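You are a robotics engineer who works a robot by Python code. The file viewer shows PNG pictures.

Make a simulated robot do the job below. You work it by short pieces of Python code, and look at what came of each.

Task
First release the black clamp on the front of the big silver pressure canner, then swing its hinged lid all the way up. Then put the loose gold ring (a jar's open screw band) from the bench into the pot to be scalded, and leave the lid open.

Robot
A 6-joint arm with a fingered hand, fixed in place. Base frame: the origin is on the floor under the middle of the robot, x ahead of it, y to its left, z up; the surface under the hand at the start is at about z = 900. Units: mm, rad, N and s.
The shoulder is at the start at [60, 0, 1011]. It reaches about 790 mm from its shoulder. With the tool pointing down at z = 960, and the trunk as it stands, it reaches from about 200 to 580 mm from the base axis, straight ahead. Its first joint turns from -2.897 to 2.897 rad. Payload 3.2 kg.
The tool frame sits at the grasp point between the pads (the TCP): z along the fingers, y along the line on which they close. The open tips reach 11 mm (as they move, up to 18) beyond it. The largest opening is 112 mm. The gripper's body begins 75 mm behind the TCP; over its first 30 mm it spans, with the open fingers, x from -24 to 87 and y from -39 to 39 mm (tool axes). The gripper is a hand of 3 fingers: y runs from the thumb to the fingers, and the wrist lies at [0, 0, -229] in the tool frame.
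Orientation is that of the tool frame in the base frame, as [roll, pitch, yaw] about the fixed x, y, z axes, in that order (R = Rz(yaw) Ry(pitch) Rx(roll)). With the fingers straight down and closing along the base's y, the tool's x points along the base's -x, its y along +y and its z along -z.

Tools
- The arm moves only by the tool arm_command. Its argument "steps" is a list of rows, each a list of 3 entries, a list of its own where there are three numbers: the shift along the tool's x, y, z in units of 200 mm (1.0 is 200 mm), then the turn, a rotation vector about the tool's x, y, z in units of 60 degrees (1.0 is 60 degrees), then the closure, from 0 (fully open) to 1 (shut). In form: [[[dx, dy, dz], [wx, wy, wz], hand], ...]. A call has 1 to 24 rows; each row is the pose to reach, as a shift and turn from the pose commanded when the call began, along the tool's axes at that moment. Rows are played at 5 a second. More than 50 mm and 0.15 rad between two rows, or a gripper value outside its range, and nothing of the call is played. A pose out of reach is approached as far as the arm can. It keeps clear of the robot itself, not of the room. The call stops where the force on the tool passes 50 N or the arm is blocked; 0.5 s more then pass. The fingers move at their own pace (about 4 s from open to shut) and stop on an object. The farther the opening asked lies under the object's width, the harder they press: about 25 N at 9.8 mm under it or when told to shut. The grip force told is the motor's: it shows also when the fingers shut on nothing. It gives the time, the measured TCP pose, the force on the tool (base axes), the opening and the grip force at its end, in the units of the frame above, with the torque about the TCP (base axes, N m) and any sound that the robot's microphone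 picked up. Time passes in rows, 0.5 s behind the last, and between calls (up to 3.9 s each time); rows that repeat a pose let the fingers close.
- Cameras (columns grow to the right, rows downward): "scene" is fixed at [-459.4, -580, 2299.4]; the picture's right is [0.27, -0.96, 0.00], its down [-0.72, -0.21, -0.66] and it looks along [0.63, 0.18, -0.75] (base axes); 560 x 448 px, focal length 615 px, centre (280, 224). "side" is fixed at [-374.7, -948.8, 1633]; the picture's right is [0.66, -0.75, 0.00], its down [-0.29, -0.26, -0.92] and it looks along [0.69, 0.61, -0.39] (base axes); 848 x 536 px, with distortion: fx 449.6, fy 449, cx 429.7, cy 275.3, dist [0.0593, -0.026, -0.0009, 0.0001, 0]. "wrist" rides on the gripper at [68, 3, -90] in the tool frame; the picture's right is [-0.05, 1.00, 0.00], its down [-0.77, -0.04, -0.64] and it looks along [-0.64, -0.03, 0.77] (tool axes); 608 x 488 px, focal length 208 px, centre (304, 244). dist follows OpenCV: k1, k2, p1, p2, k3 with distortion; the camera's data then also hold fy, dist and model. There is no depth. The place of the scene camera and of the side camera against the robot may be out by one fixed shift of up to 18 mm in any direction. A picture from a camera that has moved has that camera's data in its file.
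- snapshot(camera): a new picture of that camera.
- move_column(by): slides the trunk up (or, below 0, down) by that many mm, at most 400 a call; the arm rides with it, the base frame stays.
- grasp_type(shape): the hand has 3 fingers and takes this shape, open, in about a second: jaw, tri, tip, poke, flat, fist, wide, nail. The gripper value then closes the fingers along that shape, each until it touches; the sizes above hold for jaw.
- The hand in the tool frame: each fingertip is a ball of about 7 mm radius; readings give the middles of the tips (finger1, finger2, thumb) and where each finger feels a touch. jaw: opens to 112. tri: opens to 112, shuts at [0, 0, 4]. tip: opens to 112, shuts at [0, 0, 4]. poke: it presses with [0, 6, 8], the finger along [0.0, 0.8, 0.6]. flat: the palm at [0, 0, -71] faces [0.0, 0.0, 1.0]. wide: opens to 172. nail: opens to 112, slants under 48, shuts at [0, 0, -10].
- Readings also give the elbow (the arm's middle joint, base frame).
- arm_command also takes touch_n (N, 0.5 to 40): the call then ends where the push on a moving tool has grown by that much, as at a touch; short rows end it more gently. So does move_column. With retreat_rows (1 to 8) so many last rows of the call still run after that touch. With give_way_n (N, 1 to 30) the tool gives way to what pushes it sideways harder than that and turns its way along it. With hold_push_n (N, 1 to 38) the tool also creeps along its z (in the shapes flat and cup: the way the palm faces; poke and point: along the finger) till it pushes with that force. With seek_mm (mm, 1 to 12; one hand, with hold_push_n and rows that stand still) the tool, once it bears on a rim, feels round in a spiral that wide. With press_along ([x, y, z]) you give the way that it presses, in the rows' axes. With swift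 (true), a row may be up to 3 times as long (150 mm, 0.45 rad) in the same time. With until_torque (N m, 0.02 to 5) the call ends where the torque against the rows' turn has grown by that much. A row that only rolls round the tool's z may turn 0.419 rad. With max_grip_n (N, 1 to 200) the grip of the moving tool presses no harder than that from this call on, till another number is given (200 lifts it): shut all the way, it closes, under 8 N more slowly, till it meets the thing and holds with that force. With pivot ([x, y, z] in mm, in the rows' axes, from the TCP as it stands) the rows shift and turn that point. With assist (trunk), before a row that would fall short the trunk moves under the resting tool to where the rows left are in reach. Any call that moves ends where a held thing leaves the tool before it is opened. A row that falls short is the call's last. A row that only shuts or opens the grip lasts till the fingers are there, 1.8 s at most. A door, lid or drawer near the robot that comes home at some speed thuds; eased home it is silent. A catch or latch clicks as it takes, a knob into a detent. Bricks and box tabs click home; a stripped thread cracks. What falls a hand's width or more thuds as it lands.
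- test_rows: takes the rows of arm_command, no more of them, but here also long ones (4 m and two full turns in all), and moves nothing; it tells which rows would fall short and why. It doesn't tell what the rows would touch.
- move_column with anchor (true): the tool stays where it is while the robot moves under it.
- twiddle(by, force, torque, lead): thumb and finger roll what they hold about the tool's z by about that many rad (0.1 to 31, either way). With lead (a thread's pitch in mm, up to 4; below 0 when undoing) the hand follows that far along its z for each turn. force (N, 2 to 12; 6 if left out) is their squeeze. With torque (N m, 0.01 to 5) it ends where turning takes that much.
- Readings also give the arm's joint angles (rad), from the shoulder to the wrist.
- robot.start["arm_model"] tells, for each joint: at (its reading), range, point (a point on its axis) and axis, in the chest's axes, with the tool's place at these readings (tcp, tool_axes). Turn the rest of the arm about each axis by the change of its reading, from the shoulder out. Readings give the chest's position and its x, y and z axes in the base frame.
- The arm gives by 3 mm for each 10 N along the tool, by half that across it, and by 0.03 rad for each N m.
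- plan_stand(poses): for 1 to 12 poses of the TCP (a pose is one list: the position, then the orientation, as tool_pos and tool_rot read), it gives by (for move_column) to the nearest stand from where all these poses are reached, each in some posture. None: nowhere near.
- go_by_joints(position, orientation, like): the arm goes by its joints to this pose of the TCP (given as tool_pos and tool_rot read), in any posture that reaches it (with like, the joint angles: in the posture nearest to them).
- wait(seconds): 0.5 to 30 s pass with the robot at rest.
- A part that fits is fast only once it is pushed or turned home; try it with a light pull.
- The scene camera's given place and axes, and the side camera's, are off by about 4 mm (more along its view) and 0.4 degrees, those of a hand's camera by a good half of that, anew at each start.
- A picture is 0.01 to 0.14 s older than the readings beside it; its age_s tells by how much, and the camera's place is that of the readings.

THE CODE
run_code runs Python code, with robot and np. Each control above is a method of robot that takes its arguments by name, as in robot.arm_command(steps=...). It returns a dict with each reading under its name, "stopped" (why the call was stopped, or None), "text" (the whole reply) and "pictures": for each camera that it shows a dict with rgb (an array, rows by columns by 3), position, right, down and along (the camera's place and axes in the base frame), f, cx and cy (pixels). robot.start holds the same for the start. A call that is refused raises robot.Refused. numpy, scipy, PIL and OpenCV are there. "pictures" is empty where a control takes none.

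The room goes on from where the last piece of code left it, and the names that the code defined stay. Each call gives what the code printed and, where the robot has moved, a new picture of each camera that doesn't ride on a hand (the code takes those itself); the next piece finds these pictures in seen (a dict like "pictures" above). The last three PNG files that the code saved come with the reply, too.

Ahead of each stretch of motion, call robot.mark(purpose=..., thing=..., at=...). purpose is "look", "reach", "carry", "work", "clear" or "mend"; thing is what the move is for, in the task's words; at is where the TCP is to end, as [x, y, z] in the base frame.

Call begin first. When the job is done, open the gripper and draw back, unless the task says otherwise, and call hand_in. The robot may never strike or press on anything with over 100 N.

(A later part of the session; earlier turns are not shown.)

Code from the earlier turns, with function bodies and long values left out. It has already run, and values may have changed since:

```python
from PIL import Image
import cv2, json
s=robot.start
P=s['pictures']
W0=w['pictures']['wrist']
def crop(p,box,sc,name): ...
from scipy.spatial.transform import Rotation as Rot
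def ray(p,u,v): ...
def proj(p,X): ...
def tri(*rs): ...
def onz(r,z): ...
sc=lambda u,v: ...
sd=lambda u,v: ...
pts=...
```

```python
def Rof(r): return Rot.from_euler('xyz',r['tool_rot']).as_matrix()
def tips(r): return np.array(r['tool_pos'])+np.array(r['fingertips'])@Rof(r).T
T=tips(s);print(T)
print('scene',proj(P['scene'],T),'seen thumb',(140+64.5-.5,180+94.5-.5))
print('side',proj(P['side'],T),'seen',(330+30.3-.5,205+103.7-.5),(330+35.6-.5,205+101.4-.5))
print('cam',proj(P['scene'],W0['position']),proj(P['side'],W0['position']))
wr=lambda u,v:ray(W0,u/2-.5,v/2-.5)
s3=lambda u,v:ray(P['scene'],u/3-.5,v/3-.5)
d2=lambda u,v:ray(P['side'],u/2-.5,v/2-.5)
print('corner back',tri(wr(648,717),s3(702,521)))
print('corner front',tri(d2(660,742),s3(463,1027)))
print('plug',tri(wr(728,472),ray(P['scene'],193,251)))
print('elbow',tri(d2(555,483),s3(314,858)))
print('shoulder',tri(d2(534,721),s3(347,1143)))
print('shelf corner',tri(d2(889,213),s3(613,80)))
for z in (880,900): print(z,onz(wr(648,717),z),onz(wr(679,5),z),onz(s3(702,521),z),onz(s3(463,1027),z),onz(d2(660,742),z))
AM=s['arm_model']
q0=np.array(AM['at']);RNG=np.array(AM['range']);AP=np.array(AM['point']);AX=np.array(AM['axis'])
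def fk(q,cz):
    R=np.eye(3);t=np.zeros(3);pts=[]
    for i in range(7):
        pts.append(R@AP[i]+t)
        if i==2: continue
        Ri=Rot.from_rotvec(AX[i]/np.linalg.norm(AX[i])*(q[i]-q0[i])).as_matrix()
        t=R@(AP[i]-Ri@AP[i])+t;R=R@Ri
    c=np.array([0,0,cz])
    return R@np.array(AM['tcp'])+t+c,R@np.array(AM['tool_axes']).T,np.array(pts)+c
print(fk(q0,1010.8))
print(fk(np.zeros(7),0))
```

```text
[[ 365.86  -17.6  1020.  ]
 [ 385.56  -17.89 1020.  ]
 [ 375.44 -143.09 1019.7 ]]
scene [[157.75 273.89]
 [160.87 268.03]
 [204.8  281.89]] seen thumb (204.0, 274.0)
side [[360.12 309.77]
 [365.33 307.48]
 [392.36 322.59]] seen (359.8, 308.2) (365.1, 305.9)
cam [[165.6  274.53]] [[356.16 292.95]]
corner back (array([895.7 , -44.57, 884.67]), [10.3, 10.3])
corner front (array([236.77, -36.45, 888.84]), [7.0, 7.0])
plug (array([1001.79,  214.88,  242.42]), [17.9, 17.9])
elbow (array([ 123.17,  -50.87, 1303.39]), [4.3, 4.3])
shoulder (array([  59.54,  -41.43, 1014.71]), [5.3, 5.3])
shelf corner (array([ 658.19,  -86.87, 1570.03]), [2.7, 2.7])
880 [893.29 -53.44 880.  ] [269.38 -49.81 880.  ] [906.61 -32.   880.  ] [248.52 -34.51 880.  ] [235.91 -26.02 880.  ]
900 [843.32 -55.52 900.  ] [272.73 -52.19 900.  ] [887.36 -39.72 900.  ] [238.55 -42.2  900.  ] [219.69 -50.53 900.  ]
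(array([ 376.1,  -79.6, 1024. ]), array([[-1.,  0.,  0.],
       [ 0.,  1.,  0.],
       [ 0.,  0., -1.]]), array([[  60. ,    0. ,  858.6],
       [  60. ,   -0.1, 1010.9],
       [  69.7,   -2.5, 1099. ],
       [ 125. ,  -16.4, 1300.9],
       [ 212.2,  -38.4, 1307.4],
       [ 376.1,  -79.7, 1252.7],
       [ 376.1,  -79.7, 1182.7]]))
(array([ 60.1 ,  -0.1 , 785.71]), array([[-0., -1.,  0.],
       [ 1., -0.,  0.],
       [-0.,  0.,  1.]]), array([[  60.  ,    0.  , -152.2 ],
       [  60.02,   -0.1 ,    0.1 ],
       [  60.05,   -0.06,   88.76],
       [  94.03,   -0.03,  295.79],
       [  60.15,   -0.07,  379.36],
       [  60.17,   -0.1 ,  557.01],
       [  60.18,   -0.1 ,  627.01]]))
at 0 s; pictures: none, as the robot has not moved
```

```python
from scipy.optimize import least_squares
def adj(p,x):
    R=Rot.from_rotvec(x[3:6]).as_matrix();q=dict(p)
    q['position']=p['position']+x[:3]
    for k in('right','down','along'): q[k]=R@p[k]
    return q
pairs={k:((170+a[0]/4-.5,160+a[1]/4-.5),(340+b[0]/4-.5,200+b[1]/4-.5)) for k,(a,b) in pts.items()}
def add(k,a,b): pairs[k]=((a[0]/3-.5,a[1]/3-.5),(b[0]/2-.5,b[1]/2-.5))
add('corner front',(463,1027),(660,742));add('elbow',(314,858),(555,483));add('shoulder',(347,1143),(534,721));add('shelf',(613,80),(889,213))
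add('tomato',(1386,858),(1327,836))
known=[('scene',T[2],(204,274)),('side',T[0],(359.8,308.2)),('side',T[1],(365.1,305.9))]
def cams(x): return {'scene':adj(P['scene'],np.r_[x[:3]+x[12:15],x[3:6]]),'side':adj(P['side'],np.r_[x[6:9]+x[12:15],x[9:12]])}
wobs=[]
def res(x):
    C=cams(x);r=[]
    X={}
    for k,(a,b) in pairs.items():
        X[k]=tri(ray(C['scene'],*a),ray(C['side'],*b))[0]
        r+=list((proj(C['scene'],X[k])[0]-a)/.5)+list((proj(C['side'],X[k])[0]-b)/.5)
    for c,Y,uv in known: r+=list((proj(C[c],Y)[0]-uv)/.6)
    ax=AX[1]
    r+=list(np.cross(X['elbow']-np.array([125,-16.4,1300.9]),ax)/2.5)+list(np.cross(X['shoulder']-np.array([60,0,1010.9]),ax)/2.5)
    cz=X['corner front'][2]
    cb=onz(ray(C['scene'],702/3-.5,521/3-.5),cz)
    r+=list((proj(W0,cb)[0]-np.array([323.5,358]))/1.2)
    r+=[(X['corner front'][1]-onz(wr(679,5),cz)[1])/3]
    for k,o,d in wobs: r+=list(np.cross(X[k]-o,d)/2)
    r+=list(x[:3]/4)+list(x[6:9]/4)+list(x[3:6]/.006)+list(x[9:12]/.006)+list(x[12:15]/9)
    return np.array(r)
so=least_squares(res,np.zeros(15),x_scale=[4]*3+[.006]*3+[4]*3+[.006]*3+[9]*3,diff_step=None)
print(so.x*np.array([1]*3+[57.3]*3+[1]*3+[57.3]*3+[1]*3),so.cost)
C=cams(so.x)
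for k,(a,b) in pairs.items(): print(k,*tri(ray(C['scene'],*a),ray(C['side'],*b)))
```

```text
[-3.04  0.55  1.43 -0.15  0.46 -0.3   2.4  -0.54 -2.43  0.03 -0.07  0.01
 -3.23  0.07 -5.1 ] 18.293188925268193
clamp bot R [ 237.18 -326.68 1149.11] [1.1, 1.1]
clamp bot L [ 238.82 -306.45 1146.56] [0.5, 0.5]
clamp top front R [ 235.49 -327.14 1208.35] [2.2, 2.2]
clamp top front L [ 236.01 -306.31 1207.97] [0.7, 0.7]
clamp top back R [ 261.81 -327.74 1209.04] [0.3, 0.3]
clamp top back L [ 261.29 -305.84 1209.65] [1.1, 1.1]
handle foot R [ 320.42 -367.55 1223.63] [0.7, 0.7]
handle foot L [ 319.09 -268.67 1224.72] [1.2, 1.2]
handle cor R [ 323.34 -363.63 1261.73] [1.0, 1.0]
handle cor L [ 322.03 -269.14 1261.74] [0.6, 0.6]
gauge foot [ 409.45 -318.16 1231.24] [1.4, 1.4]
gauge ctr [ 402.71 -317.49 1288.26] [0.3, 0.3]
ring top [ 363.6  -723.87  912.48] [0.5, 0.5]
green lid [ 347.5  -615.7  1022.07] [0.1, 0.1]
orange lid [ 455.11 -616.55 1024.12] [0.5, 0.5]
red lid [ 564.69 -615.78 1023.33] [0.0, 0.0]
off [ 228.55 -291.41  937.5 ] [0.2, 0.2]
box bot R [ 230.86 -398.99  905.52] [0.6, 0.6]
side handle front [ 367.58 -512.18 1147.89] [0.4, 0.4]
side handle back [ 456.14 -508.37 1149.43] [0.1, 0.1]
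plug [ 851.69 -347.59 1081.87] [0.6, 0.6]
corner front [220.95 -50.28 893.34] [1.0, 1.0]
elbow [ 113.21  -59.71 1299.15] [0.2, 0.2]
shoulder [  48.48  -51.44 1014.22] [0.7, 0.7]
shelf [ 639.07 -100.12 1564.22] [0.7, 0.7]
tomato [ 592.44 -795.87  921.74] [0.2, 0.2]
at 0 s; pictures: none, as the robot has not moved
```

```python
s3=lambda u,v:ray(C['scene'],u/3-.5,v/3-.5)
d2=lambda u,v:ray(C['side'],u/2-.5,v/2-.5)
sc=lambda u,v:ray(C['scene'],170+u/4-.5,160+v/4-.5)
sd=lambda u,v:ray(C['side'],340+u/4-.5,200+v/4-.5)
print('platform',tri(s3(497,1117),d2(650,797)),tri(s3(503,1165),d2(655,838)))
def fitcirc(rays,x0):
    f=lambda x:[np.linalg.norm(onz(r,x[2])[:2]-x[:2])-x[3] for r in rays]
    o=least_squares(f,x0);return o.x,np.round(o.fun,1)
print('lid',fitcirc([sc(*p) for p in[(139,310),(684,300),(410,523),(250,490),(560,480),(420,100),(250,140),(600,155)]]+[sd(*p) for p in[(184,305),(712,320),(450,422),(320,407),(600,403),(215,355)]],[410,-318,1200,165]))
print('potbase',fitcirc([sc(*p) for p in[(410,713),(300,688),(520,692),(600,632),(220,622)]]+[sd(*p) for p in[(440,752),(560,733),(640,690),(300,722),(240,682)]]+[wr(*p) for p in[(0,104),(150,195),(300,345),(360,420)]],[410,-318,960,155]))
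rg=lambda u,v:ray(C['side'],560+u/14-.5,435+v/14-.5)
print('ring in',fitcirc([rg(*p) for p in[(212,310),(270,237),(380,222),(520,275),(615,385),(600,480),(480,522),(340,475),(240,385)]]+[sc(*p) for p in[(972,777),(1063,780),(1017,739),(1017,819)]],[364,-724,912,30]))
def ik(p,R,cz,qi):
    idx=[0,1,3,4,5,6]
    def f(x):
        q=np.zeros(7);q[idx]=x;a,b,_=fk(q,cz)
        return np.r_[a-p,200*Rot.from_matrix(b@R.T).as_rotvec()]
    o=least_squares(f,np.clip(np.array(qi)[idx],RNG[idx,0]+1e-3,RNG[idx,1]-1e-3),bounds=(RNG[idx,0],RNG[idx,1]),max_nfev=60)
    q=np.zeros(7);q[idx]=o.x;return q,np.linalg.norm(o.fun)
def frame(z,x=None,y=None):
    z=np.array(z,float);z/=np.linalg.norm(z)
    if y is not None:
        y=np.array(y,float);y-=z*(y@z);y/=np.linalg.norm(y);x=np.cross(y,z)
    else:
        x=np.array(x,float);x-=z*(x@z);x/=np.linalg.norm(x);y=np.cross(z,x)
    return np.c_[x,y,z]
def dirn(az,pitch):
    a,p=np.radians([az,pitch]);return np.array([np.cos(p)*np.cos(a),np.cos(p)*np.sin(a),-np.sin(p)])
def allik(p,R,cz):
    out=[]
    a=-np.arctan2(p[1],p[0]-60)
    for q5 in(-2,0,2):
      for q6 in(-1.3,1.3):
        for q7 in(-2,2):
            q,e=ik(np.array(p,float),R,cz,[a,.3,0,1.4,q5,q6,q7])
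            if e<1 and q[3]>.24 and not any(np.abs(q-o).max()<.05 for o in out): out.append(q)
    return out
for cz in(1011,1100):
  for pitch in(20,45,70):
    for sy in(1,-1):
        print(cz,pitch,sy,allik([240,-317,1200],frame(dirn(0,pitch),y=[0,sy,0]),cz))
```

```text
platform (array([164.75, -99.88, 859.86]), [1.0, 1.0]) (array([ 158.42, -101.7 ,  793.66]), [4.6, 4.6])
lid (array([ 415.66, -315.29, 1192.42,  159.37]), array([-1.4, -0.1,  1.2,  4.3, -3.3, -0.6,  0.2,  1.1,  0.4,  0.8,  1.2,
        1.4, -1.3, -4.1]))
potbase (array([ 409.66, -318.09,  973.57,  145.3 ]), array([-1.6, -1. , -0.8, -0.8,  0. ,  0.5, -0.9,  2.2,  0.2,  0.8,  1.6,
        3.6, -1.7, -2.1]))
ring in (array([ 359.52, -725.07,  919.62,   27.62]), array([-0.6, -0.5,  0.1,  0.3,  0.8,  0.9,  0.4, -1.9, -2. ,  2.9, -1.6,
       -0.8,  2.1]))
1011 20 1 [array([ 1.68,  0.08,  0.  ,  1.72, -1.3 , -1.95,  0.38]), array([1.68, 0.08, 0.  , 1.72, 0.57, 1.95, 2.26])]
1011 20 -1 [array([ 1.68,  0.08,  0.  ,  1.72, -1.3 , -1.95, -2.76]), array([ 1.68,  0.08,  0.  ,  1.72,  0.57,  1.95, -0.88])]
1011 45 1 [array([ 1.51,  0.09,  0.  ,  1.38, -1.72, -1.95,  0.75]), array([1.51, 0.09, 0.  , 1.38, 0.15, 1.95, 2.62])]
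1011 45 -1 [array([ 1.51,  0.09,  0.  ,  1.38, -1.72, -1.95, -2.4 ]), array([ 1.51,  0.09,  0.  ,  1.38,  0.15,  1.95, -0.53])]
1011 70 1 [array([ 1.26,  0.23,  0.  ,  0.98, -1.98, -2.27,  1.23]), array([ 1.26,  0.23,  0.  ,  0.98, -0.48,  2.27,  2.73])]
1011 70 -1 [array([ 1.26,  0.23,  0.  ,  0.98, -1.98, -2.27, -1.91]), array([ 1.26,  0.23,  0.  ,  0.98, -0.48,  2.27, -0.41])]
1100 20 1 [array([ 1.68,  0.15,  0.  ,  1.97, -1.37, -1.78, -0.  ]), array([1.68, 0.15, 0.  , 1.97, 0.66, 1.78, 2.03])]
1100 20 -1 [array([ 1.68,  0.15,  0.  ,  1.97,  0.66,  1.78, -1.11])]
1100 45 1 [array([ 1.51,  0.07,  0.  ,  1.74, -1.85, -1.62,  0.35]), array([1.51, 0.07, 0.  , 1.74, 0.32, 1.62, 2.52])]
1100 45 -1 [array([ 1.51,  0.07,  0.  ,  1.74, -1.85, -1.62, -2.79]), array([ 1.51,  0.07,  0.  ,  1.74,  0.32,  1.62, -0.62])]
1100 70 1 [array([ 1.26,  0.13,  0.  ,  1.48, -2.28, -1.73,  0.81]), array([ 1.26,  0.13,  0.  ,  1.48, -0.19,  1.73,  2.9 ])]
1100 70 -1 [array([ 1.26,  0.13,  0.  ,  1.48, -2.28, -1.73, -2.33]), array([ 1.26,  0.13,  0.  ,  1.48, -0.19,  1.73, -0.25])]
at 0 s; pictures: none, as the robot has not moved
```

```python
from scipy.interpolate import PchipInterpolator, CubicSpline
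from scipy.spatial.transform import RotationSpline, Slerp
ST={'p':np.array(AM['tcp'])+[0,0,1010.8],'R':np.array(AM['tool_axes']).T,'g':0.0,'r':s}
def show(r):
    print({k:r[k] for k in r if k not in('pictures','text','chest axes','elbow','shape')})
def sync(r,p=None,R=None):
    pm,Rm=np.array(r['tool_pos']),Rof(r)
    if p is None or r['stopped']: ST['p'],ST['R']=pm,Rm
    else: ST['p'],ST['R']=np.array(p,float),R
    ST['r']=r
def rows(tr):
    return [[list(map(float,ST['R'].T@(p-ST['p'])/200)),list(map(float,Rot.from_matrix(ST['R'].T@R).as_rotvec()/(np.pi/3))),float(np.clip(g,0,1))] for p,R,g in tr]
def play(tr,**kw):
    for i in range(0,len(tr),24):
        t=tr[i:i+24]
        r=robot.arm_command(steps=rows(t),**kw)
        sync(r,t[-1][0],t[-1][1]);ST['g']=t[-1][2]
        if r['stopped']: break
    print(r['text']);print('err',np.array(r['tool_pos'])-t[-1][0],Rot.from_matrix(Rof(r)@t[-1][1].T).as_rotvec()*57.3)
    return r
def path(wps,v=35,w=.12,start=None,ease=True):
    W=[start or (ST['p'],ST['R'],ST['g'])]+[(np.array(a,float),b,c) for a,b,c in wps]
    d=[max(np.linalg.norm(b[0]-a[0])/v,Rot.from_matrix(a[1].T@b[1]).magnitude()/w,.5) for a,b in zip(W,W[1:])]
    t=np.r_[0,np.cumsum(d)]
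    fp=PchipInterpolator(t,np.array([x[0] for x in W]));fr=Slerp(t,Rot.from_matrix([x[1] for x in W]))
    n=max(1,int(np.ceil(t[-1]))+(1 if ease else 0))
    while True:
        st=np.ones(n)
        if ease and n>2: st[0]=st[-1]=.5
        u=np.minimum(np.cumsum(st)/st.sum()*t[-1],t[-1])
        tr=[(fp(x),fr(x).as_matrix(),float(np.interp(x,t,[y[2] for y in W]))) for x in u]
        A=[W[0]]+tr
        if all(np.linalg.norm(a[0]-b[0])<49 and Rot.from_matrix(a[1].T@b[1]).magnitude()<.145 for a,b in zip(A,A[1:])): return tr
        n+=1
def seg(a,b,r,n=6): return [np.r_[np.array(a)+(np.array(b)-np.array(a))*t,r] for t in np.linspace(0,1,n)]
def handpts(g):
    h=7+56*(1-g);L=[]
    for x in(10,-10): L+=seg([x,28,-72],[x,(h*.6+28*.4)+6,-28],11,4)+seg([x,(h*.6+28*.4)+6,-28],[x,h,6],8,4)
    L+=seg([0,-28,-72],[0,-(h*.6+28*.4)-6,-28],12,4)+seg([0,-(h*.6+28*.4)-6,-28],[0,-h,6],8,4)
    for x in(-10,10):
        for z in(-86,-105): L+=seg([x,-25,z],[x,25,z],15,3)
    L+=seg([0,0,-125],[0,0,-229],38,4)+[np.r_[72,3,-97,20],np.r_[45,3,-100,12]]
    return np.array(L)
def dcyl(X,c,r,z0,z1):
    a=np.linalg.norm(X[:,:2]-c,axis=1)-r;b=np.maximum(z0-X[:,2],X[:,2]-z1)
    return np.hypot(np.maximum(a,0),np.maximum(b,0))+np.minimum(np.maximum(a,b),0)
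def dbox(X,lo,hi):
    q=np.maximum(np.array(lo)-X,X-np.array(hi));return np.linalg.norm(np.maximum(q,0),axis=1)+np.minimum(q.max(1),0)
PC=np.array([410.,-318])
ENV={'pot':lambda X:dcyl(X,PC,150,900,1195),'lid':lambda X:np.minimum(dcyl(X,PC,161,1187,1202),dcyl(X,PC,100,1187,1230)),
'base':lambda X:dcyl(X,PC,168,890,968),'hL':lambda X:dbox(X,[355,-180,1140],[465,-119,1158]),'hR':lambda X:dbox(X,[355,-520,1140],[465,-450,1158]),
'clamp':lambda X:dbox(X,[235,-329,1145],[262,-305,1210]),'box':lambda X:dbox(X,[228,-402,890],[280,-235,970]),
'counter':lambda X:dbox(X,[218,-2000,700],[870,-50,898]),'jar':lambda X:dcyl(X,np.array([347,-616]),42,890,1025),'jar2':lambda X:dcyl(X,np.array([455,-616]),42,890,1025)}
def clear(p,R,g,q,cz):
    H=handpts(g);X=np.c_[p+H[:,:3]@R.T,H[:,3]]
    J=fk(q,cz)[2];A=np.array(seg(J[1],J[3],52,7)+seg(J[3],J[4],48,3)+seg(J[4],J[5],42,6))
    X=np.r_[X,A];return {k:round(float((f(X[:,:3])-X[:,3]).min())) for k,f in ENV.items()}
def check(tr,cz=None,q=None,every=1):
    cz=cz or ST['r']['chest position'][2];q=np.array(ST['r']['joint angles']) if q is None else q
    for i,(p,R,g) in enumerate(tr):
        qn,e=ik(p,R,cz,q);c=clear(p,R,g,qn,cz)
        if i%every==0 or i==len(tr)-1 or e>1: print(i,p.round(),qn[[0,1,3,4,5,6]],'dq%.2f e%.0f'%(np.abs(qn-q).max(),e),{k:v for k,v in c.items() if v<25})
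        q=qn
    return q
def Rz(a): return Rot.from_euler('z',a,degrees=True).as_matrix()
def Ry(a): return Rot.from_euler('y',a,degrees=True).as_matrix()
R0=ST['R']
Rc=frame(dirn(0,35),y=[0,-1,0])
t1=path([([335,-62,1030],Rz(-8)@R0,.1),([290,-70,1065],Rz(-35)@R0,.3),([245,-125,1095],frame(dirn(-20,75),x=Rz(-80)@R0[:,0]),.5)])
q=check(t1)
t2=path([([205,-225,1200],frame(dirn(-15,58),x=[.6,.8,.2]),.55),([200,-317,1228],Rc,.55)],start=(t1[-1][0]+[0,0,80],t1[-1][1],.5))
q=check(t2,cz=1091,q=q)
print(robot.test_rows(steps=rows(t1))['text'])
```

```text
0 [ 359.  -71. 1026.] [ 0.23  0.05  1.84 -0.43  1.48 -2.18] dq0.07 e0 {'hL': 9}
1 [ 333.  -62. 1031.] [ 0.22 -0.04  1.93 -0.43  1.49 -2.07] dq0.11 e0 {'hL': 20}
2 [ 318.  -63. 1038.] [ 0.24 -0.1   1.95 -0.45  1.53 -1.99] dq0.08 e0 {}
3 [ 307.  -65. 1048.] [ 0.26 -0.13  1.96 -0.46  1.57 -1.91] dq0.08 e0 {}
4 [ 298.  -67. 1057.] [ 0.27 -0.16  1.95 -0.48  1.62 -1.84] dq0.07 e0 {}
5 [ 290.  -70. 1065.] [ 0.29 -0.19  1.94 -0.5   1.66 -1.76] dq0.08 e0 {}
6 [ 283.  -73. 1070.] [ 0.33 -0.24  1.97 -0.49  1.65 -1.69] dq0.07 e0 {}
7 [ 275.  -78. 1076.] [ 0.37 -0.28  1.98 -0.47  1.64 -1.62] dq0.07 e0 {}
8 [ 268.  -84. 1081.] [ 0.42 -0.32  2.   -0.45  1.63 -1.56] dq0.06 e0 {}
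9 [ 262.  -92. 1085.] [ 0.47 -0.36  2.02 -0.44  1.62 -1.5 ] dq0.06 e0 {}
10 [ 256. -100. 1089.] [ 0.53 -0.39  2.03 -0.42  1.6  -1.44] dq0.06 e0 {}
11 [ 251. -109. 1092.] [ 0.59 -0.42  2.04 -0.4   1.57 -1.39] dq0.06 e0 {}
12 [ 247. -120. 1094.] [ 0.65 -0.44  2.05 -0.37  1.54 -1.33] dq0.06 e0 {}
13 [ 245. -125. 1095.] [ 0.68 -0.44  2.05 -0.36  1.53 -1.3 ] dq0.03 e0 {}
0 [ 241. -132. 1177.] [ 0.75 -0.45  2.05 -0.32  1.52 -1.32] dq0.07 e0 {}
1 [ 234. -145. 1180.] [ 0.88 -0.44  2.05 -0.26  1.52 -1.36] dq0.13 e0 {}
2 [ 228. -159. 1183.] [ 1.   -0.44  2.04 -0.19  1.53 -1.38] dq0.12 e0 {}
3 [ 222. -172. 1186.] [ 1.11 -0.43  2.04 -0.14  1.54 -1.4 ] dq0.11 e0 {}
4 [ 216. -184. 1189.] [ 1.21 -0.41  2.03 -0.08  1.55 -1.4 ] dq0.10 e0 {}
5 [ 211. -197. 1192.] [ 1.29 -0.39  2.02 -0.03  1.55 -1.39] dq0.08 e0 {}
6 [ 208. -209. 1196.] [ 1.36 -0.37  2.01  0.02  1.55 -1.36] dq0.07 e0 {}
7 [ 206. -220. 1199.] [ 1.41 -0.35  2.    0.06  1.54 -1.31] dq0.05 e0 {}
8 [ 204. -232. 1202.] [ 1.46 -0.31  1.97  0.1   1.57 -1.28] dq0.05 e0 {}
9 [ 203. -243. 1205.] [ 1.51 -0.25  1.92  0.12  1.63 -1.26] dq0.06 e0 {'lid': 24}
10 [ 203. -254. 1208.] [ 1.55 -0.19  1.88  0.14  1.68 -1.23] dq0.06 e0 {'clamp': 20}
11 [ 202. -264. 1211.] [ 1.59 -0.14  1.85  0.17  1.73 -1.19] dq0.05 e0 {'clamp': 17}
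12 [ 201. -274. 1214.] [ 1.62 -0.09  1.81  0.19  1.78 -1.15] dq0.05 e0 {'clamp': 13}
13 [ 201. -284. 1217.] [ 1.64 -0.05  1.78  0.22  1.81 -1.1 ] dq0.05 e0 {'clamp': 16}
14 [ 200. -294. 1220.] [ 1.67 -0.    1.75  0.25  1.85 -1.04] dq0.06 e0 {'clamp': 19}
15 [ 200. -303. 1223.] [ 1.69  0.03  1.73  0.28  1.87 -0.98] dq0.06 e0 {'clamp': 22}
16 [ 200. -313. 1226.] [ 1.71  0.07  1.71  0.31  1.89 -0.91] dq0.07 e0 {}
17 [ 200. -317. 1228.] [ 1.72  0.08  1.71  0.33  1.9  -0.88] dq0.04 e0 {}
every row is in reach
fingertips at the last pose, as now bent (base frame): [[304.0, -105.0, 1103.0], [307.0, -125.0, 1106.0], [185.0, -136.0, 1077.0]]
at 0 s; pictures: scene, side
```

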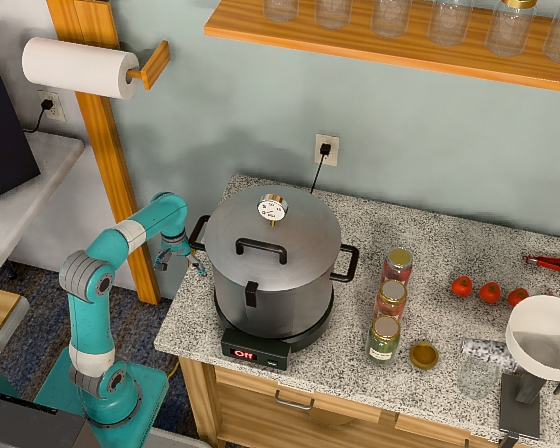

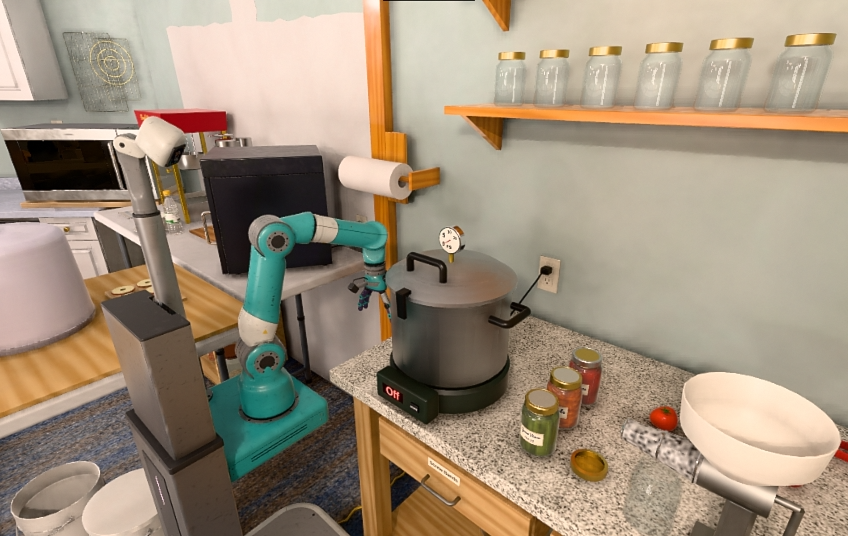

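```python
robot.mark(purpose='reach',thing='black clamp',at=[243,-317,1198])
def wsnap(): return robot.snapshot(camera='wrist')['pictures']['wrist']
r=play(t1);r1=r
W1=wsnap()
if not r['stopped']:
    r=robot.move_column(by=80);sync(r);print(r['text']);r2=r
    W2=wsnap();crop(W2,(0,0,608,488),2,'b.png')
crop(W1,(0,0,608,488),2,'a.png')
```

```text
t: 3.2
tool_pos: [244.1, -124.7, 1096.5]
tool_rot: [2.913, 0.129, 1.715]
wrist_force: [-0.6, -0.1, 0.3]
ft_torque: [-0.03, -0.01, 0.0]
gripper_width: 56.4
gripper_force: 0.0
shape: jaw
fingertips: [[10.5, 33.9, 2.8], [-9.6, 33.7, 4.4], [0.1, -36.4, 3.7]]
joint angles: [0.679, -0.443, 0.0, 2.053, -0.363, 1.529, -1.297]
elbow: [-17.1, 62.9, 1293.1]
joints allow a turn about the tool's z of: [4.189, -1.571]
trunk travel left (down, up): [-494.0, 96.0]
chest position: [-0.1, 0.4, 1010.8]
chest axes: [[1.0, 0.0, 0.0], [0.0, 1.0, 0.0], [0.0, 0.0, 1.0]]
err [-0.9  0.3  1.5] [-0.16  0.05 -0.06]
t: 4.8
tool_pos: [244.9, -123.8, 1174.7]
tool_rot: [2.915, 0.129, 1.717]
wrist_force: [-0.5, -0.4, -0.2]
ft_torque: [0.02, -0.02, -0.03]
gripper_width: 56.4
gripper_force: 0.1
shape: jaw
fingertips: [[10.5, 33.9, 2.8], [-9.6, 33.7, 4.4], [0.1, -36.4, 3.7]]
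joint angles: [0.674, -0.443, 0.0, 2.056, -0.363, 1.524, -1.292]
elbow: [-14.5, 59.4, 1372.0]
trunk travel left (down, up): [-574.0, 16.0]
chest position: [0.1, 0.4, 1091.7]
chest axes: [[1.0, 0.0, 0.0001], [0.0, 1.0, -0.0001], [-0.0001, 0.0001, 1.0]]
at 5 s; pictures: scene, side, b.png, a.png
```

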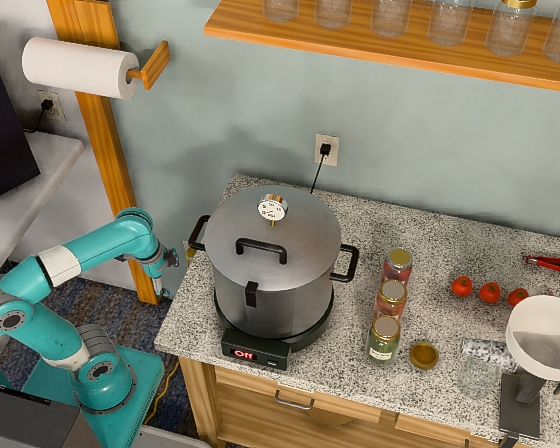

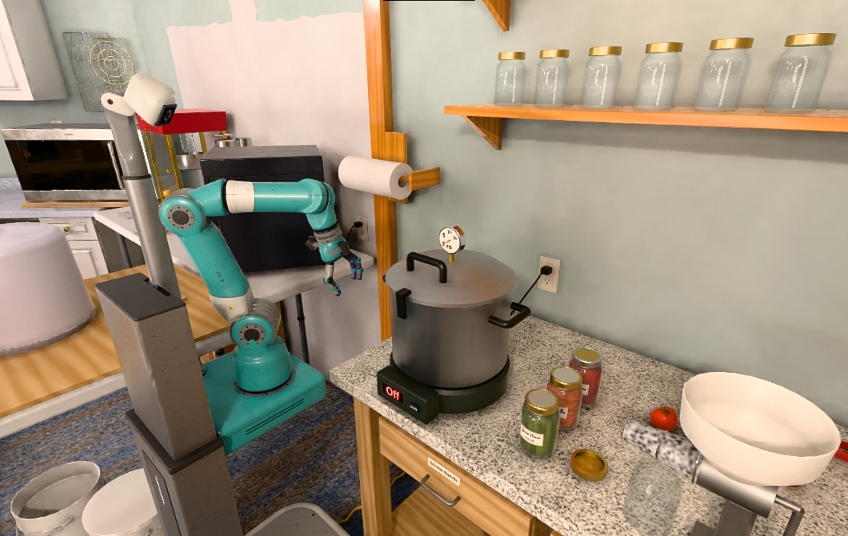

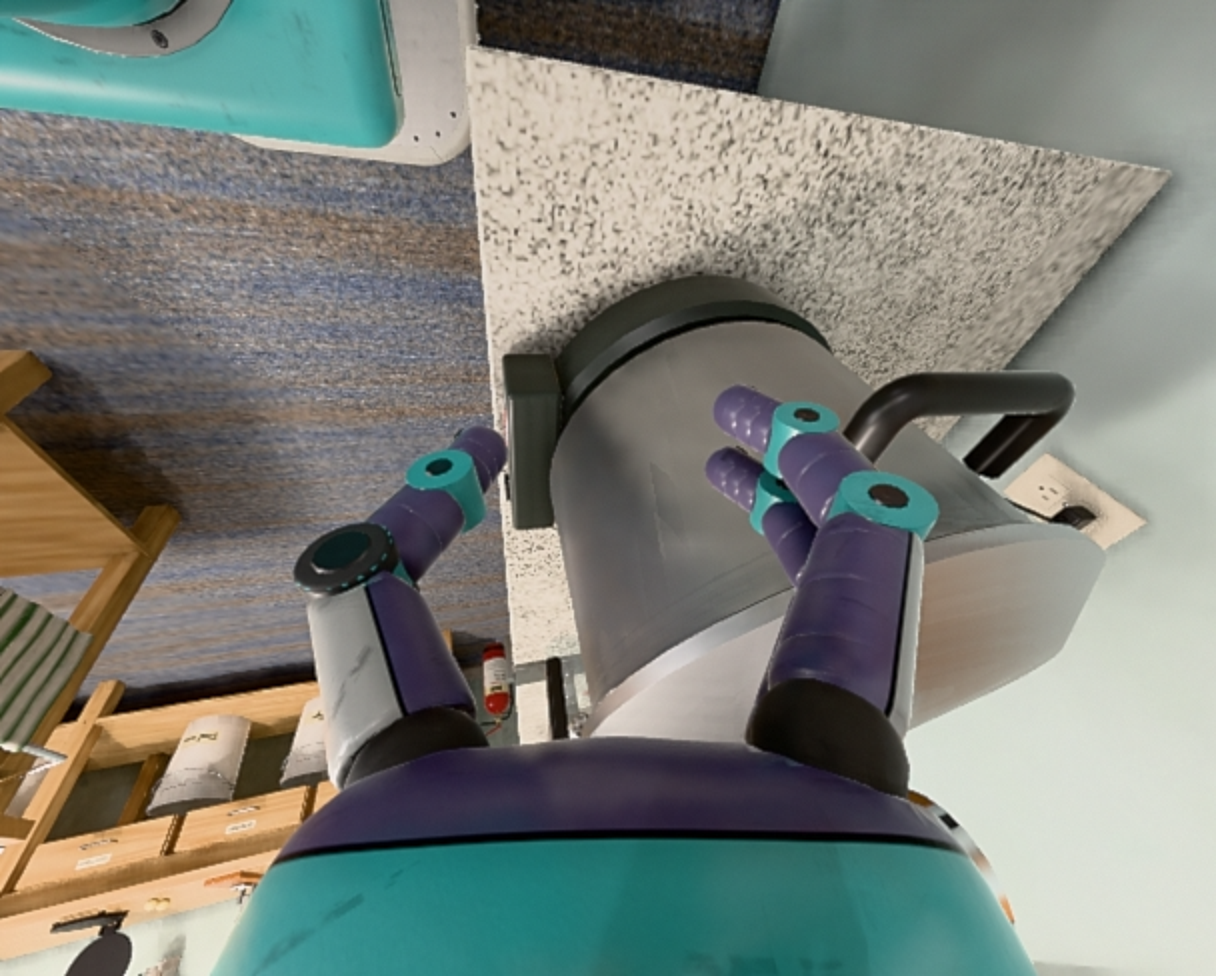

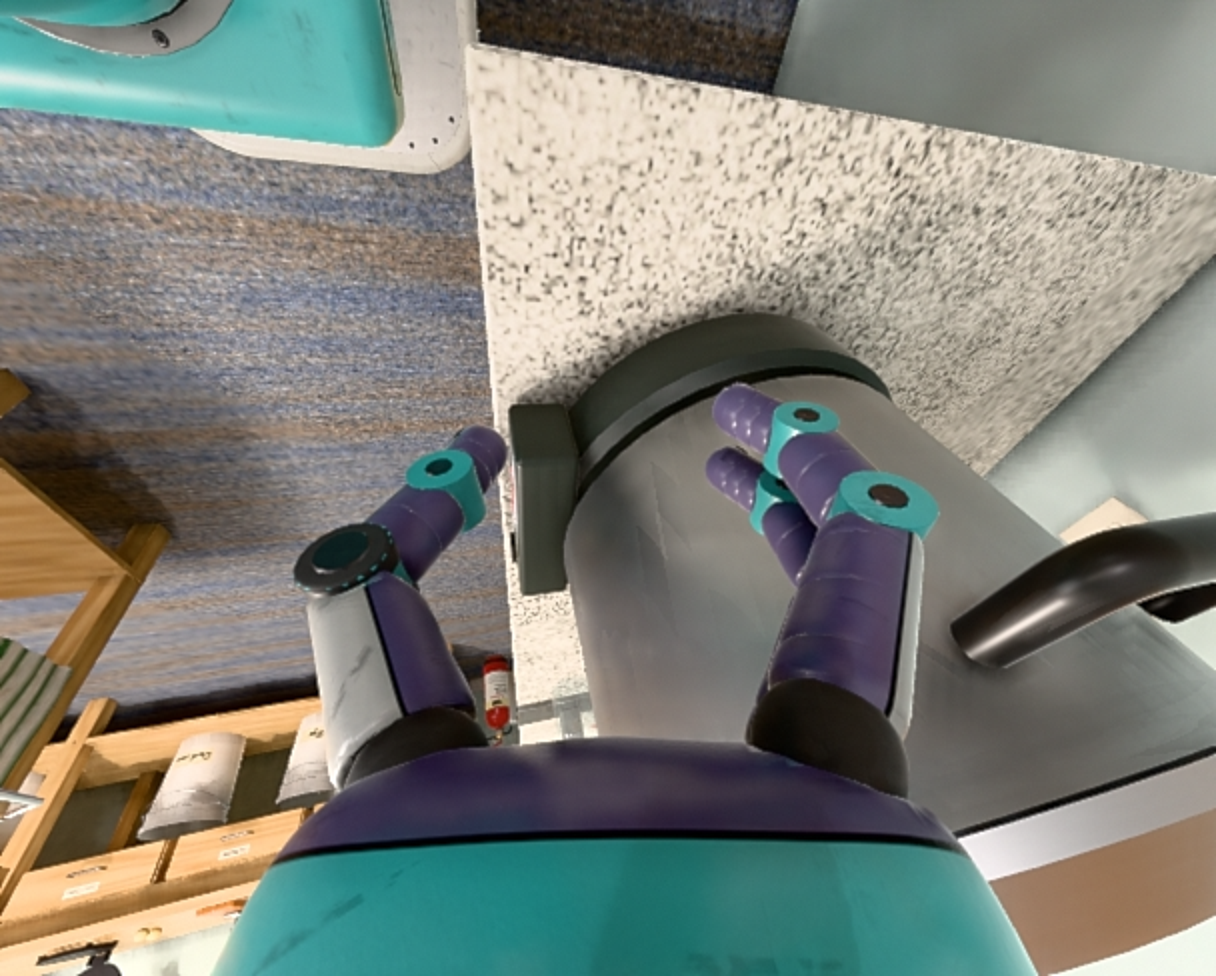

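```python
S2=dict(seen)
print(W1['position'],W2['position'])
crop(W2,(250,300,350,380),10,'a.png')
crop(W2,(440,220,608,350),7,'b.png')
im=Image.new('RGB',(1500,900))
im.paste(Image.fromarray(S2['scene']['rgb']).crop((135,230,195,305)).resize((720,900),Image.BICUBIC),(0,0))
im.paste(Image.fromarray(S2['side']['rgb']).crop((305,230,370,305)).resize((780,900),Image.BICUBIC),(720,0));im.save('c.png')
w1=lambda u,v:ray(W1,u/2-.5,v/2-.5)
w2=lambda u,v:ray(W2,u/2-.5,v/2-.5)
print('back corner',tri(wr(648,717),w2(1172,172)))
print('box corner',tri(w1(511,405),w2(503,354)))
print(onz(w1(468,43),900),onz(w2(468,45),900),onz(w2(1172,172),900))
T2=tips(r2);print(T2,proj(C['scene'],T2),proj(C['side'],T2))
```

```text
[ 215.9  -51.5 1176. ] [ 216.6  -50.3 1252.8]
back corner (array([880.22, -51.21, 884.39]), [2.9, 2.9])
box corner (array([ 226.98, -229.36,  911.2 ]), [0.2, 0.2])
[216.78 -48.24 900.  ] [217.75 -47.92 900.  ] [850.56 -48.53 900.  ]
[[ 276.59 -107.97 1178.2 ]
 [ 279.69 -127.87 1179.19]
 [ 210.84 -130.25 1163.  ]] [[167.45 263.74]
 [176.09 264.31]
 [166.38 292.94]] [[352.33 275.18]
 [358.4  276.53]
 [337.27 291.38]]
at 5 s; pictures: a.png, b.png, c.png
```

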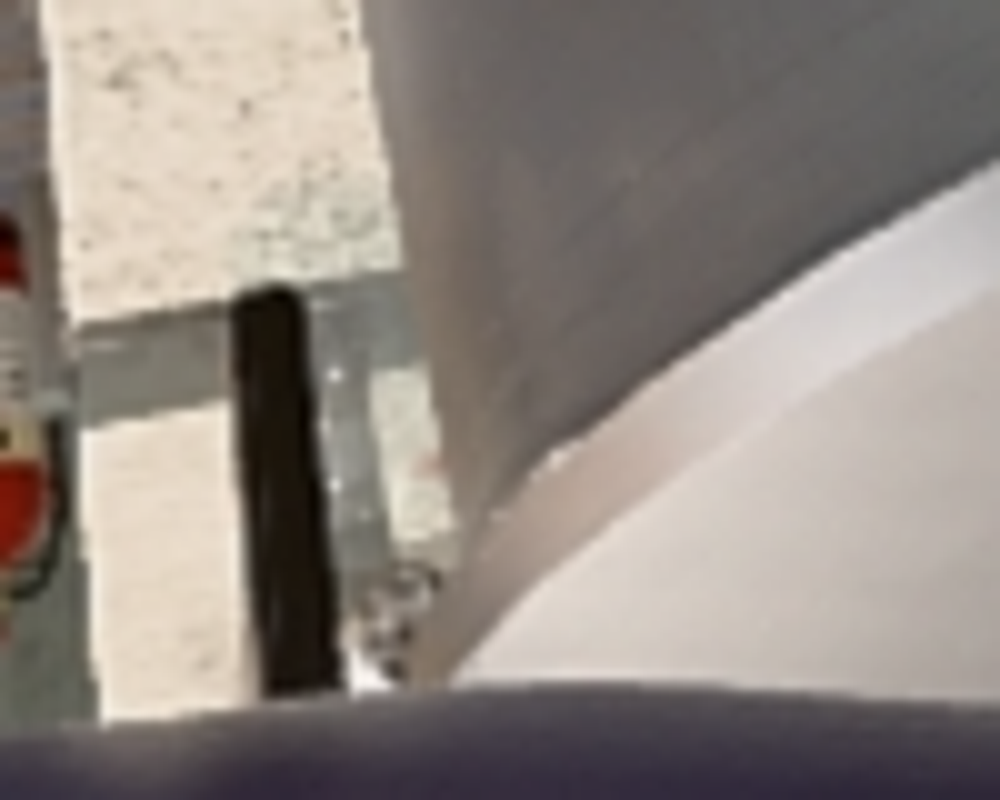

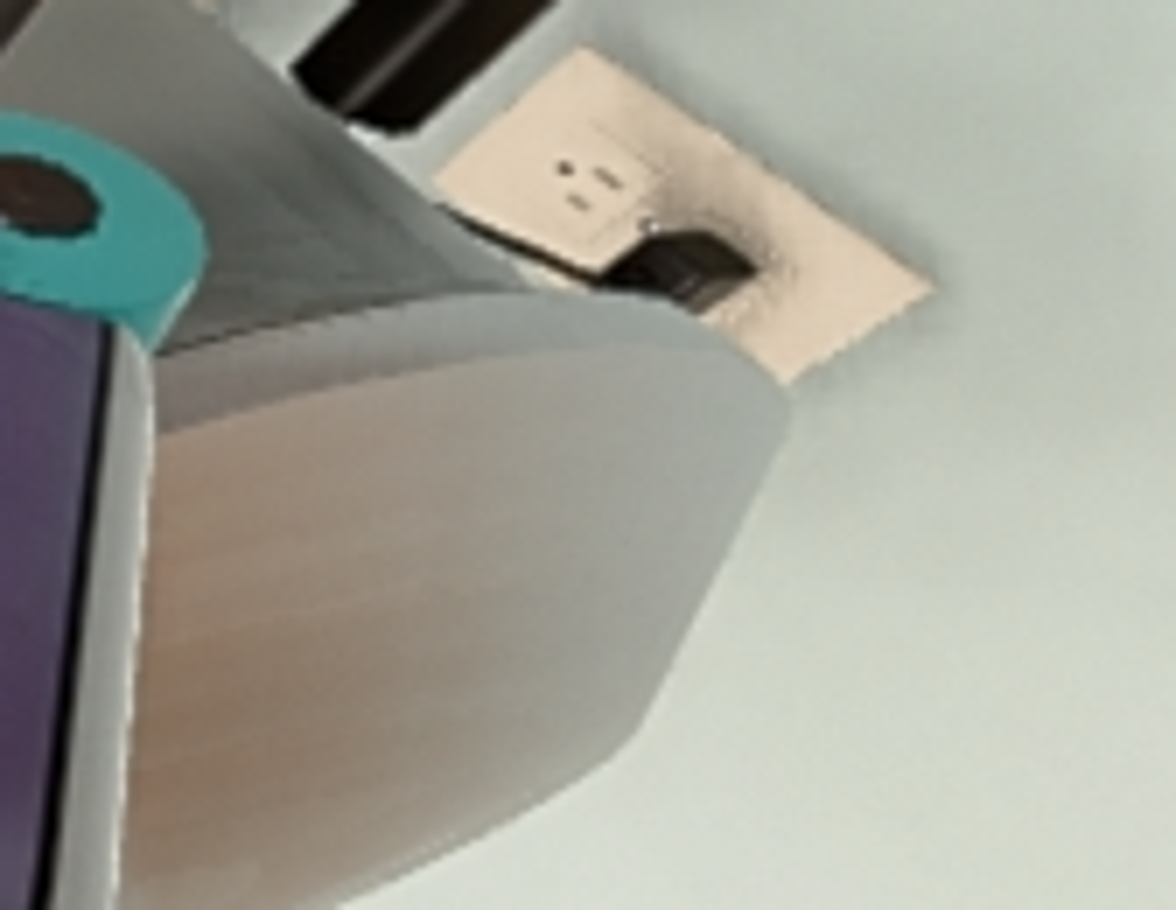

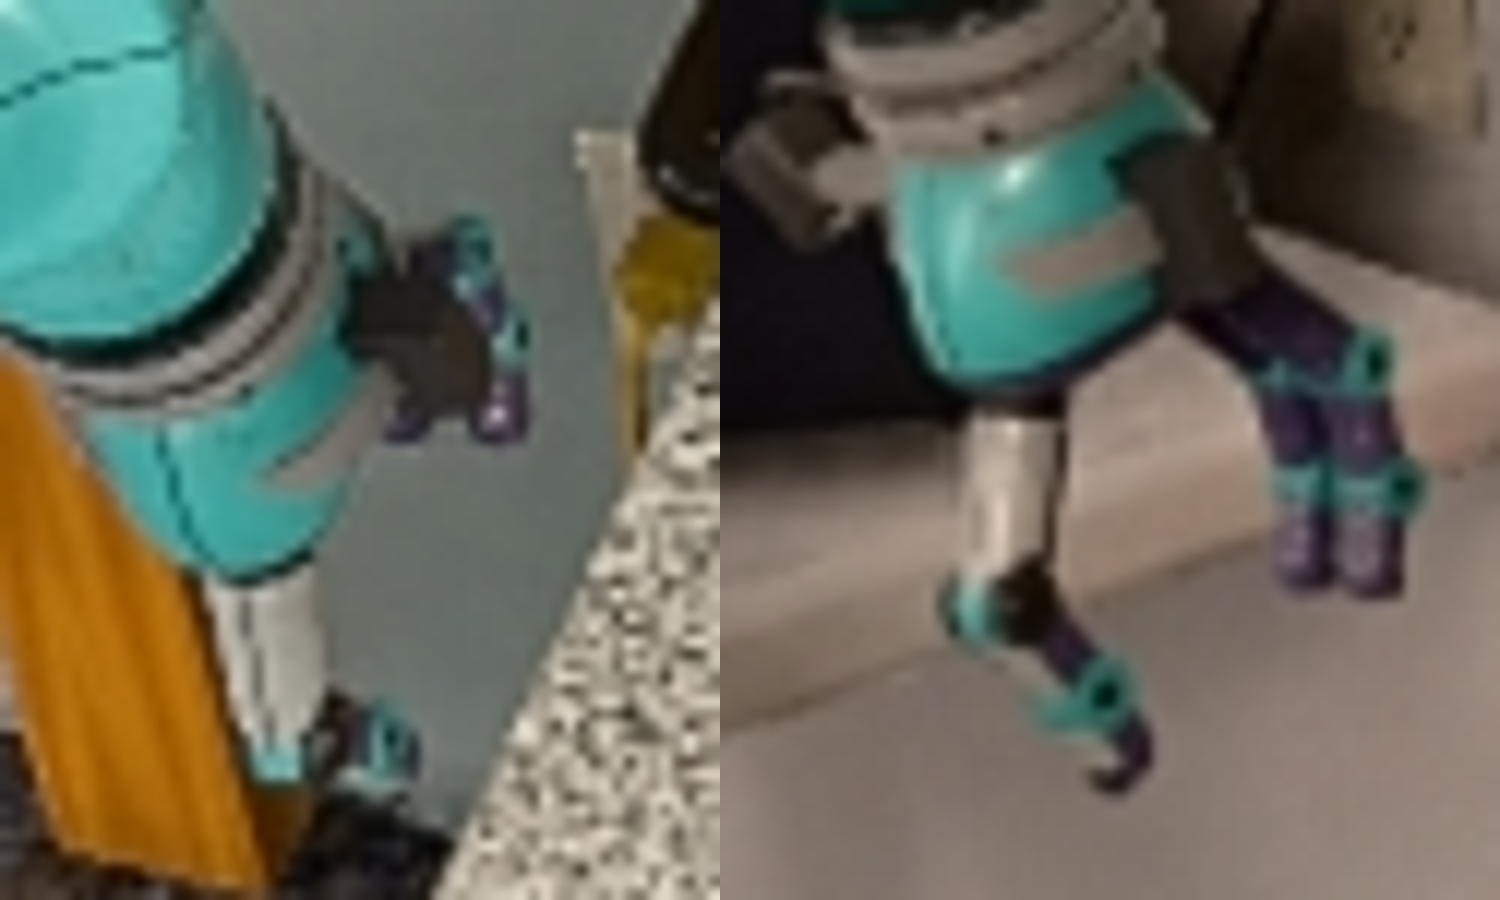

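```python
a=lambda u,v:ray(W2,250+u/10-.5,300+v/10-.5)
b=lambda u,v:ray(W2,440+u/7-.5,220+v/7-.5)
def tang(r,c=PC):
    o,d=r;t=((c-o[:2])@d[:2])/(d[:2]@d[:2]);X=o+t*d;return round(float(np.linalg.norm(X[:2]-c)),1),X
for n,r_ in[('wall',a(362,20)),('wall',a(457,520)),('lid edge',a(410,670)),('wall',b(255,50)),('wall',b(515,283)),('lid edge',b(760,360)),('lid top',b(793,405)),('dome',b(630,740)),('wall',w1(570,580)),('wall',w1(595,715)),('wall',w1(1000,485)),('wall',w1(1210,660))]: print(n,*tang(r_))
def ony(r,y):
    o,d=r;return o+d*(y-o[1])/d[1]
for uv in[(232,300),(303,300),(262,690),(340,690),(270,287)]: print('clamp',ony(a(*uv),-306))
lb=[a(1000,157),a(800,280),a(600,420),a(500,510),b(165,355),b(350,315),b(500,290),w1(965,838),w1(1100,793),w1(1210,755)]
lt=[a(1000,295),a(800,400),a(600,540),a(470,660),b(165,435),b(350,380),b(600,343),w1(992,880),w1(1100,843),w1(1210,808)]
for L in(lb,lt):
    def f(x):
        th=np.linspace(0,2*np.pi,3000);Q=np.c_[x[0]+x[3]*np.cos(th),x[1]+x[3]*np.sin(th),x[2]+0*th]
        return [np.linalg.norm(np.cross(Q-o,d),axis=1).min() for o,d in L]+[(x[0]-410)/3,(x[1]+318)/3]
    o=least_squares(f,[410,-318,1188,158]);print(o.x,o.fun)
t2=path([([200,-225,1205],frame(dirn(-15,58),x=[.6,.8,.2]),.5),([200,-317,1230],Rc,.5)])
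q=check(t2,every=2);print(robot.test_rows(steps=rows(t2))['text'])
```

```text
wall 149.2 [ 262.64 -341.31 1093.09]
wall 149.3 [ 262.52 -341.28 1166.54]
lid edge 158.4 [ 252.8  -337.79 1183.34]
wall 150.3 [ 478.43 -184.18 1118.41]
wall 148.6 [ 478.42 -186.08 1169.31]
lid edge 159.8 [ 478.08 -173.39 1193.51]
lid top 158.2 [ 478.19 -175.29 1199.39]
dome 116.0 [ 474.17 -221.41 1222.78]
wall 148.6 [ 263.32 -341.95  993.96]
wall 149.5 [ 262.35 -341.64 1095.96]
wall 151.9 [ 477.77 -182.03 1070.72]
wall 150.6 [ 477.79 -183.48 1167.32]
clamp [ 235.   -306.   1147.19]
clamp [ 243.46 -306.   1148.74]
clamp [ 232.76 -306.   1189.72]
clamp [ 240.99 -306.   1191.4 ]
clamp [ 239.74 -306.   1146.43]
[ 408.95 -318.17 1187.83  161.31] [ 0.47  0.06  0.07  0.14  0.08  0.32  0.08  0.38  0.07  0.13 -0.35 -0.06]
[ 410.43 -317.81 1196.14  161.18] [0.52 0.17 0.06 0.04 0.12 0.48 0.08 0.38 0.36 0.06 0.14 0.06]
0 [ 241. -131. 1177.] [ 0.74 -0.45  2.06 -0.33  1.52 -1.31] dq0.07 e0 {}
2 [ 225. -158. 1185.] [ 1.01 -0.45  2.04 -0.2   1.54 -1.4 ] dq0.13 e0 {}
4 [ 211. -184. 1193.] [ 1.23 -0.42  2.02 -0.09  1.57 -1.43] dq0.10 e0 {}
6 [ 202. -209. 1200.] [ 1.39 -0.37  1.99  0.    1.59 -1.39] dq0.07 e0 {}
8 [ 200. -232. 1207.] [ 1.48 -0.31  1.95  0.08  1.6  -1.3 ] dq0.04 e0 {}
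10 [ 200. -254. 1213.] [ 1.56 -0.19  1.87  0.13  1.71 -1.24] dq0.06 e0 {'clamp': 21}
12 [ 200. -274. 1219.] [ 1.62 -0.09  1.8   0.18  1.79 -1.15] dq0.05 e0 {'clamp': 17}
14 [ 200. -294. 1224.] [ 1.67 -0.    1.74  0.24  1.86 -1.04] dq0.06 e0 {'clamp': 22}
16 [ 200. -313. 1229.] [ 1.71  0.07  1.71  0.31  1.9  -0.91] dq0.07 e0 {}
17 [ 200. -317. 1230.] [ 1.72  0.08  1.7   0.33  1.91 -0.87] dq0.04 e0 {}
every row is in reach
fingertips at the last pose, as now bent (base frame): [[208.0, -352.0, 1236.0], [197.0, -352.0, 1220.0], [202.0, -282.0, 1229.0]]
at 5 s; pictures: scene, side
```

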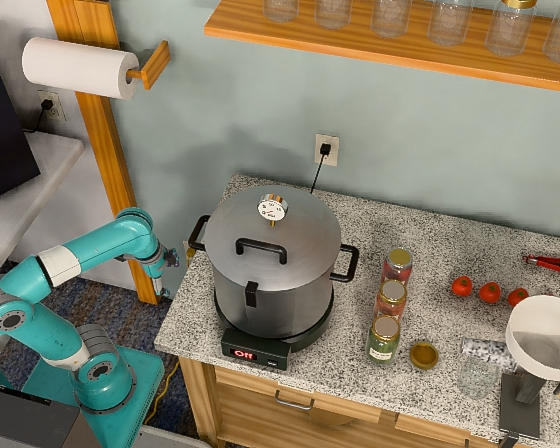

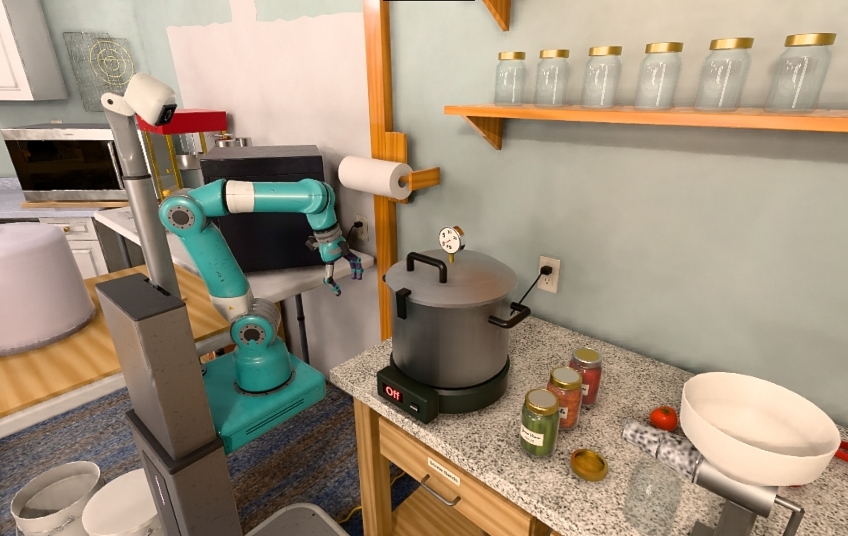

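```python
r=robot.grasp_type(shape='tip');print(r['fingertips'],r['gripper_width']);ST['g']=0;ST['r']=r
t2=path([([195,-225,1210],frame(dirn(-15,58),x=[.6,.8,.2]),.45),([205,-317,1228],Rc,.6)])
r=play(t2)
W3=wsnap();crop(W3,(0,0,608,488),2,'a.png');print(W3['position'])
```

```text
[[10.1, 62.5, 4.8], [-10.0, 62.8, 4.9], [0.4, -61.4, 4.3]] 111.7
t: 9.8
tool_pos: [203.6, -318.6, 1227.4]
tool_rot: [-3.128, -0.962, -0.009]
wrist_force: [-0.3, 0.2, -0.8]
ft_torque: [0.01, -0.03, 0.03]
gripper_width: 45.0
gripper_force: 0.0
shape: tip
fingertips: [[9.8, 30.3, 4.1], [-9.7, 30.1, 4.5], [0.0, -30.0, 4.0]]
joint angles: [1.707, 0.087, 0.0, 1.707, 0.342, 1.89, -0.862]
elbow: [50.6, -57.0, 1384.8]
joints allow a turn about the tool's z of: [3.84, -2.094]
trunk travel left (down, up): [-574.0, 16.0]
chest position: [0.1, 0.2, 1091.7]
chest axes: [[1.0, 0.0, 0.0001], [0.0, 1.0, 0.0001], [-0.0001, -0.0001, 1.0]]
err [-1.4 -1.6 -0.6] [ 0.45 -0.12  0.12]
[ 169.2 -323.7 1333.8]
at 10 s; pictures: scene, side, a.png
```

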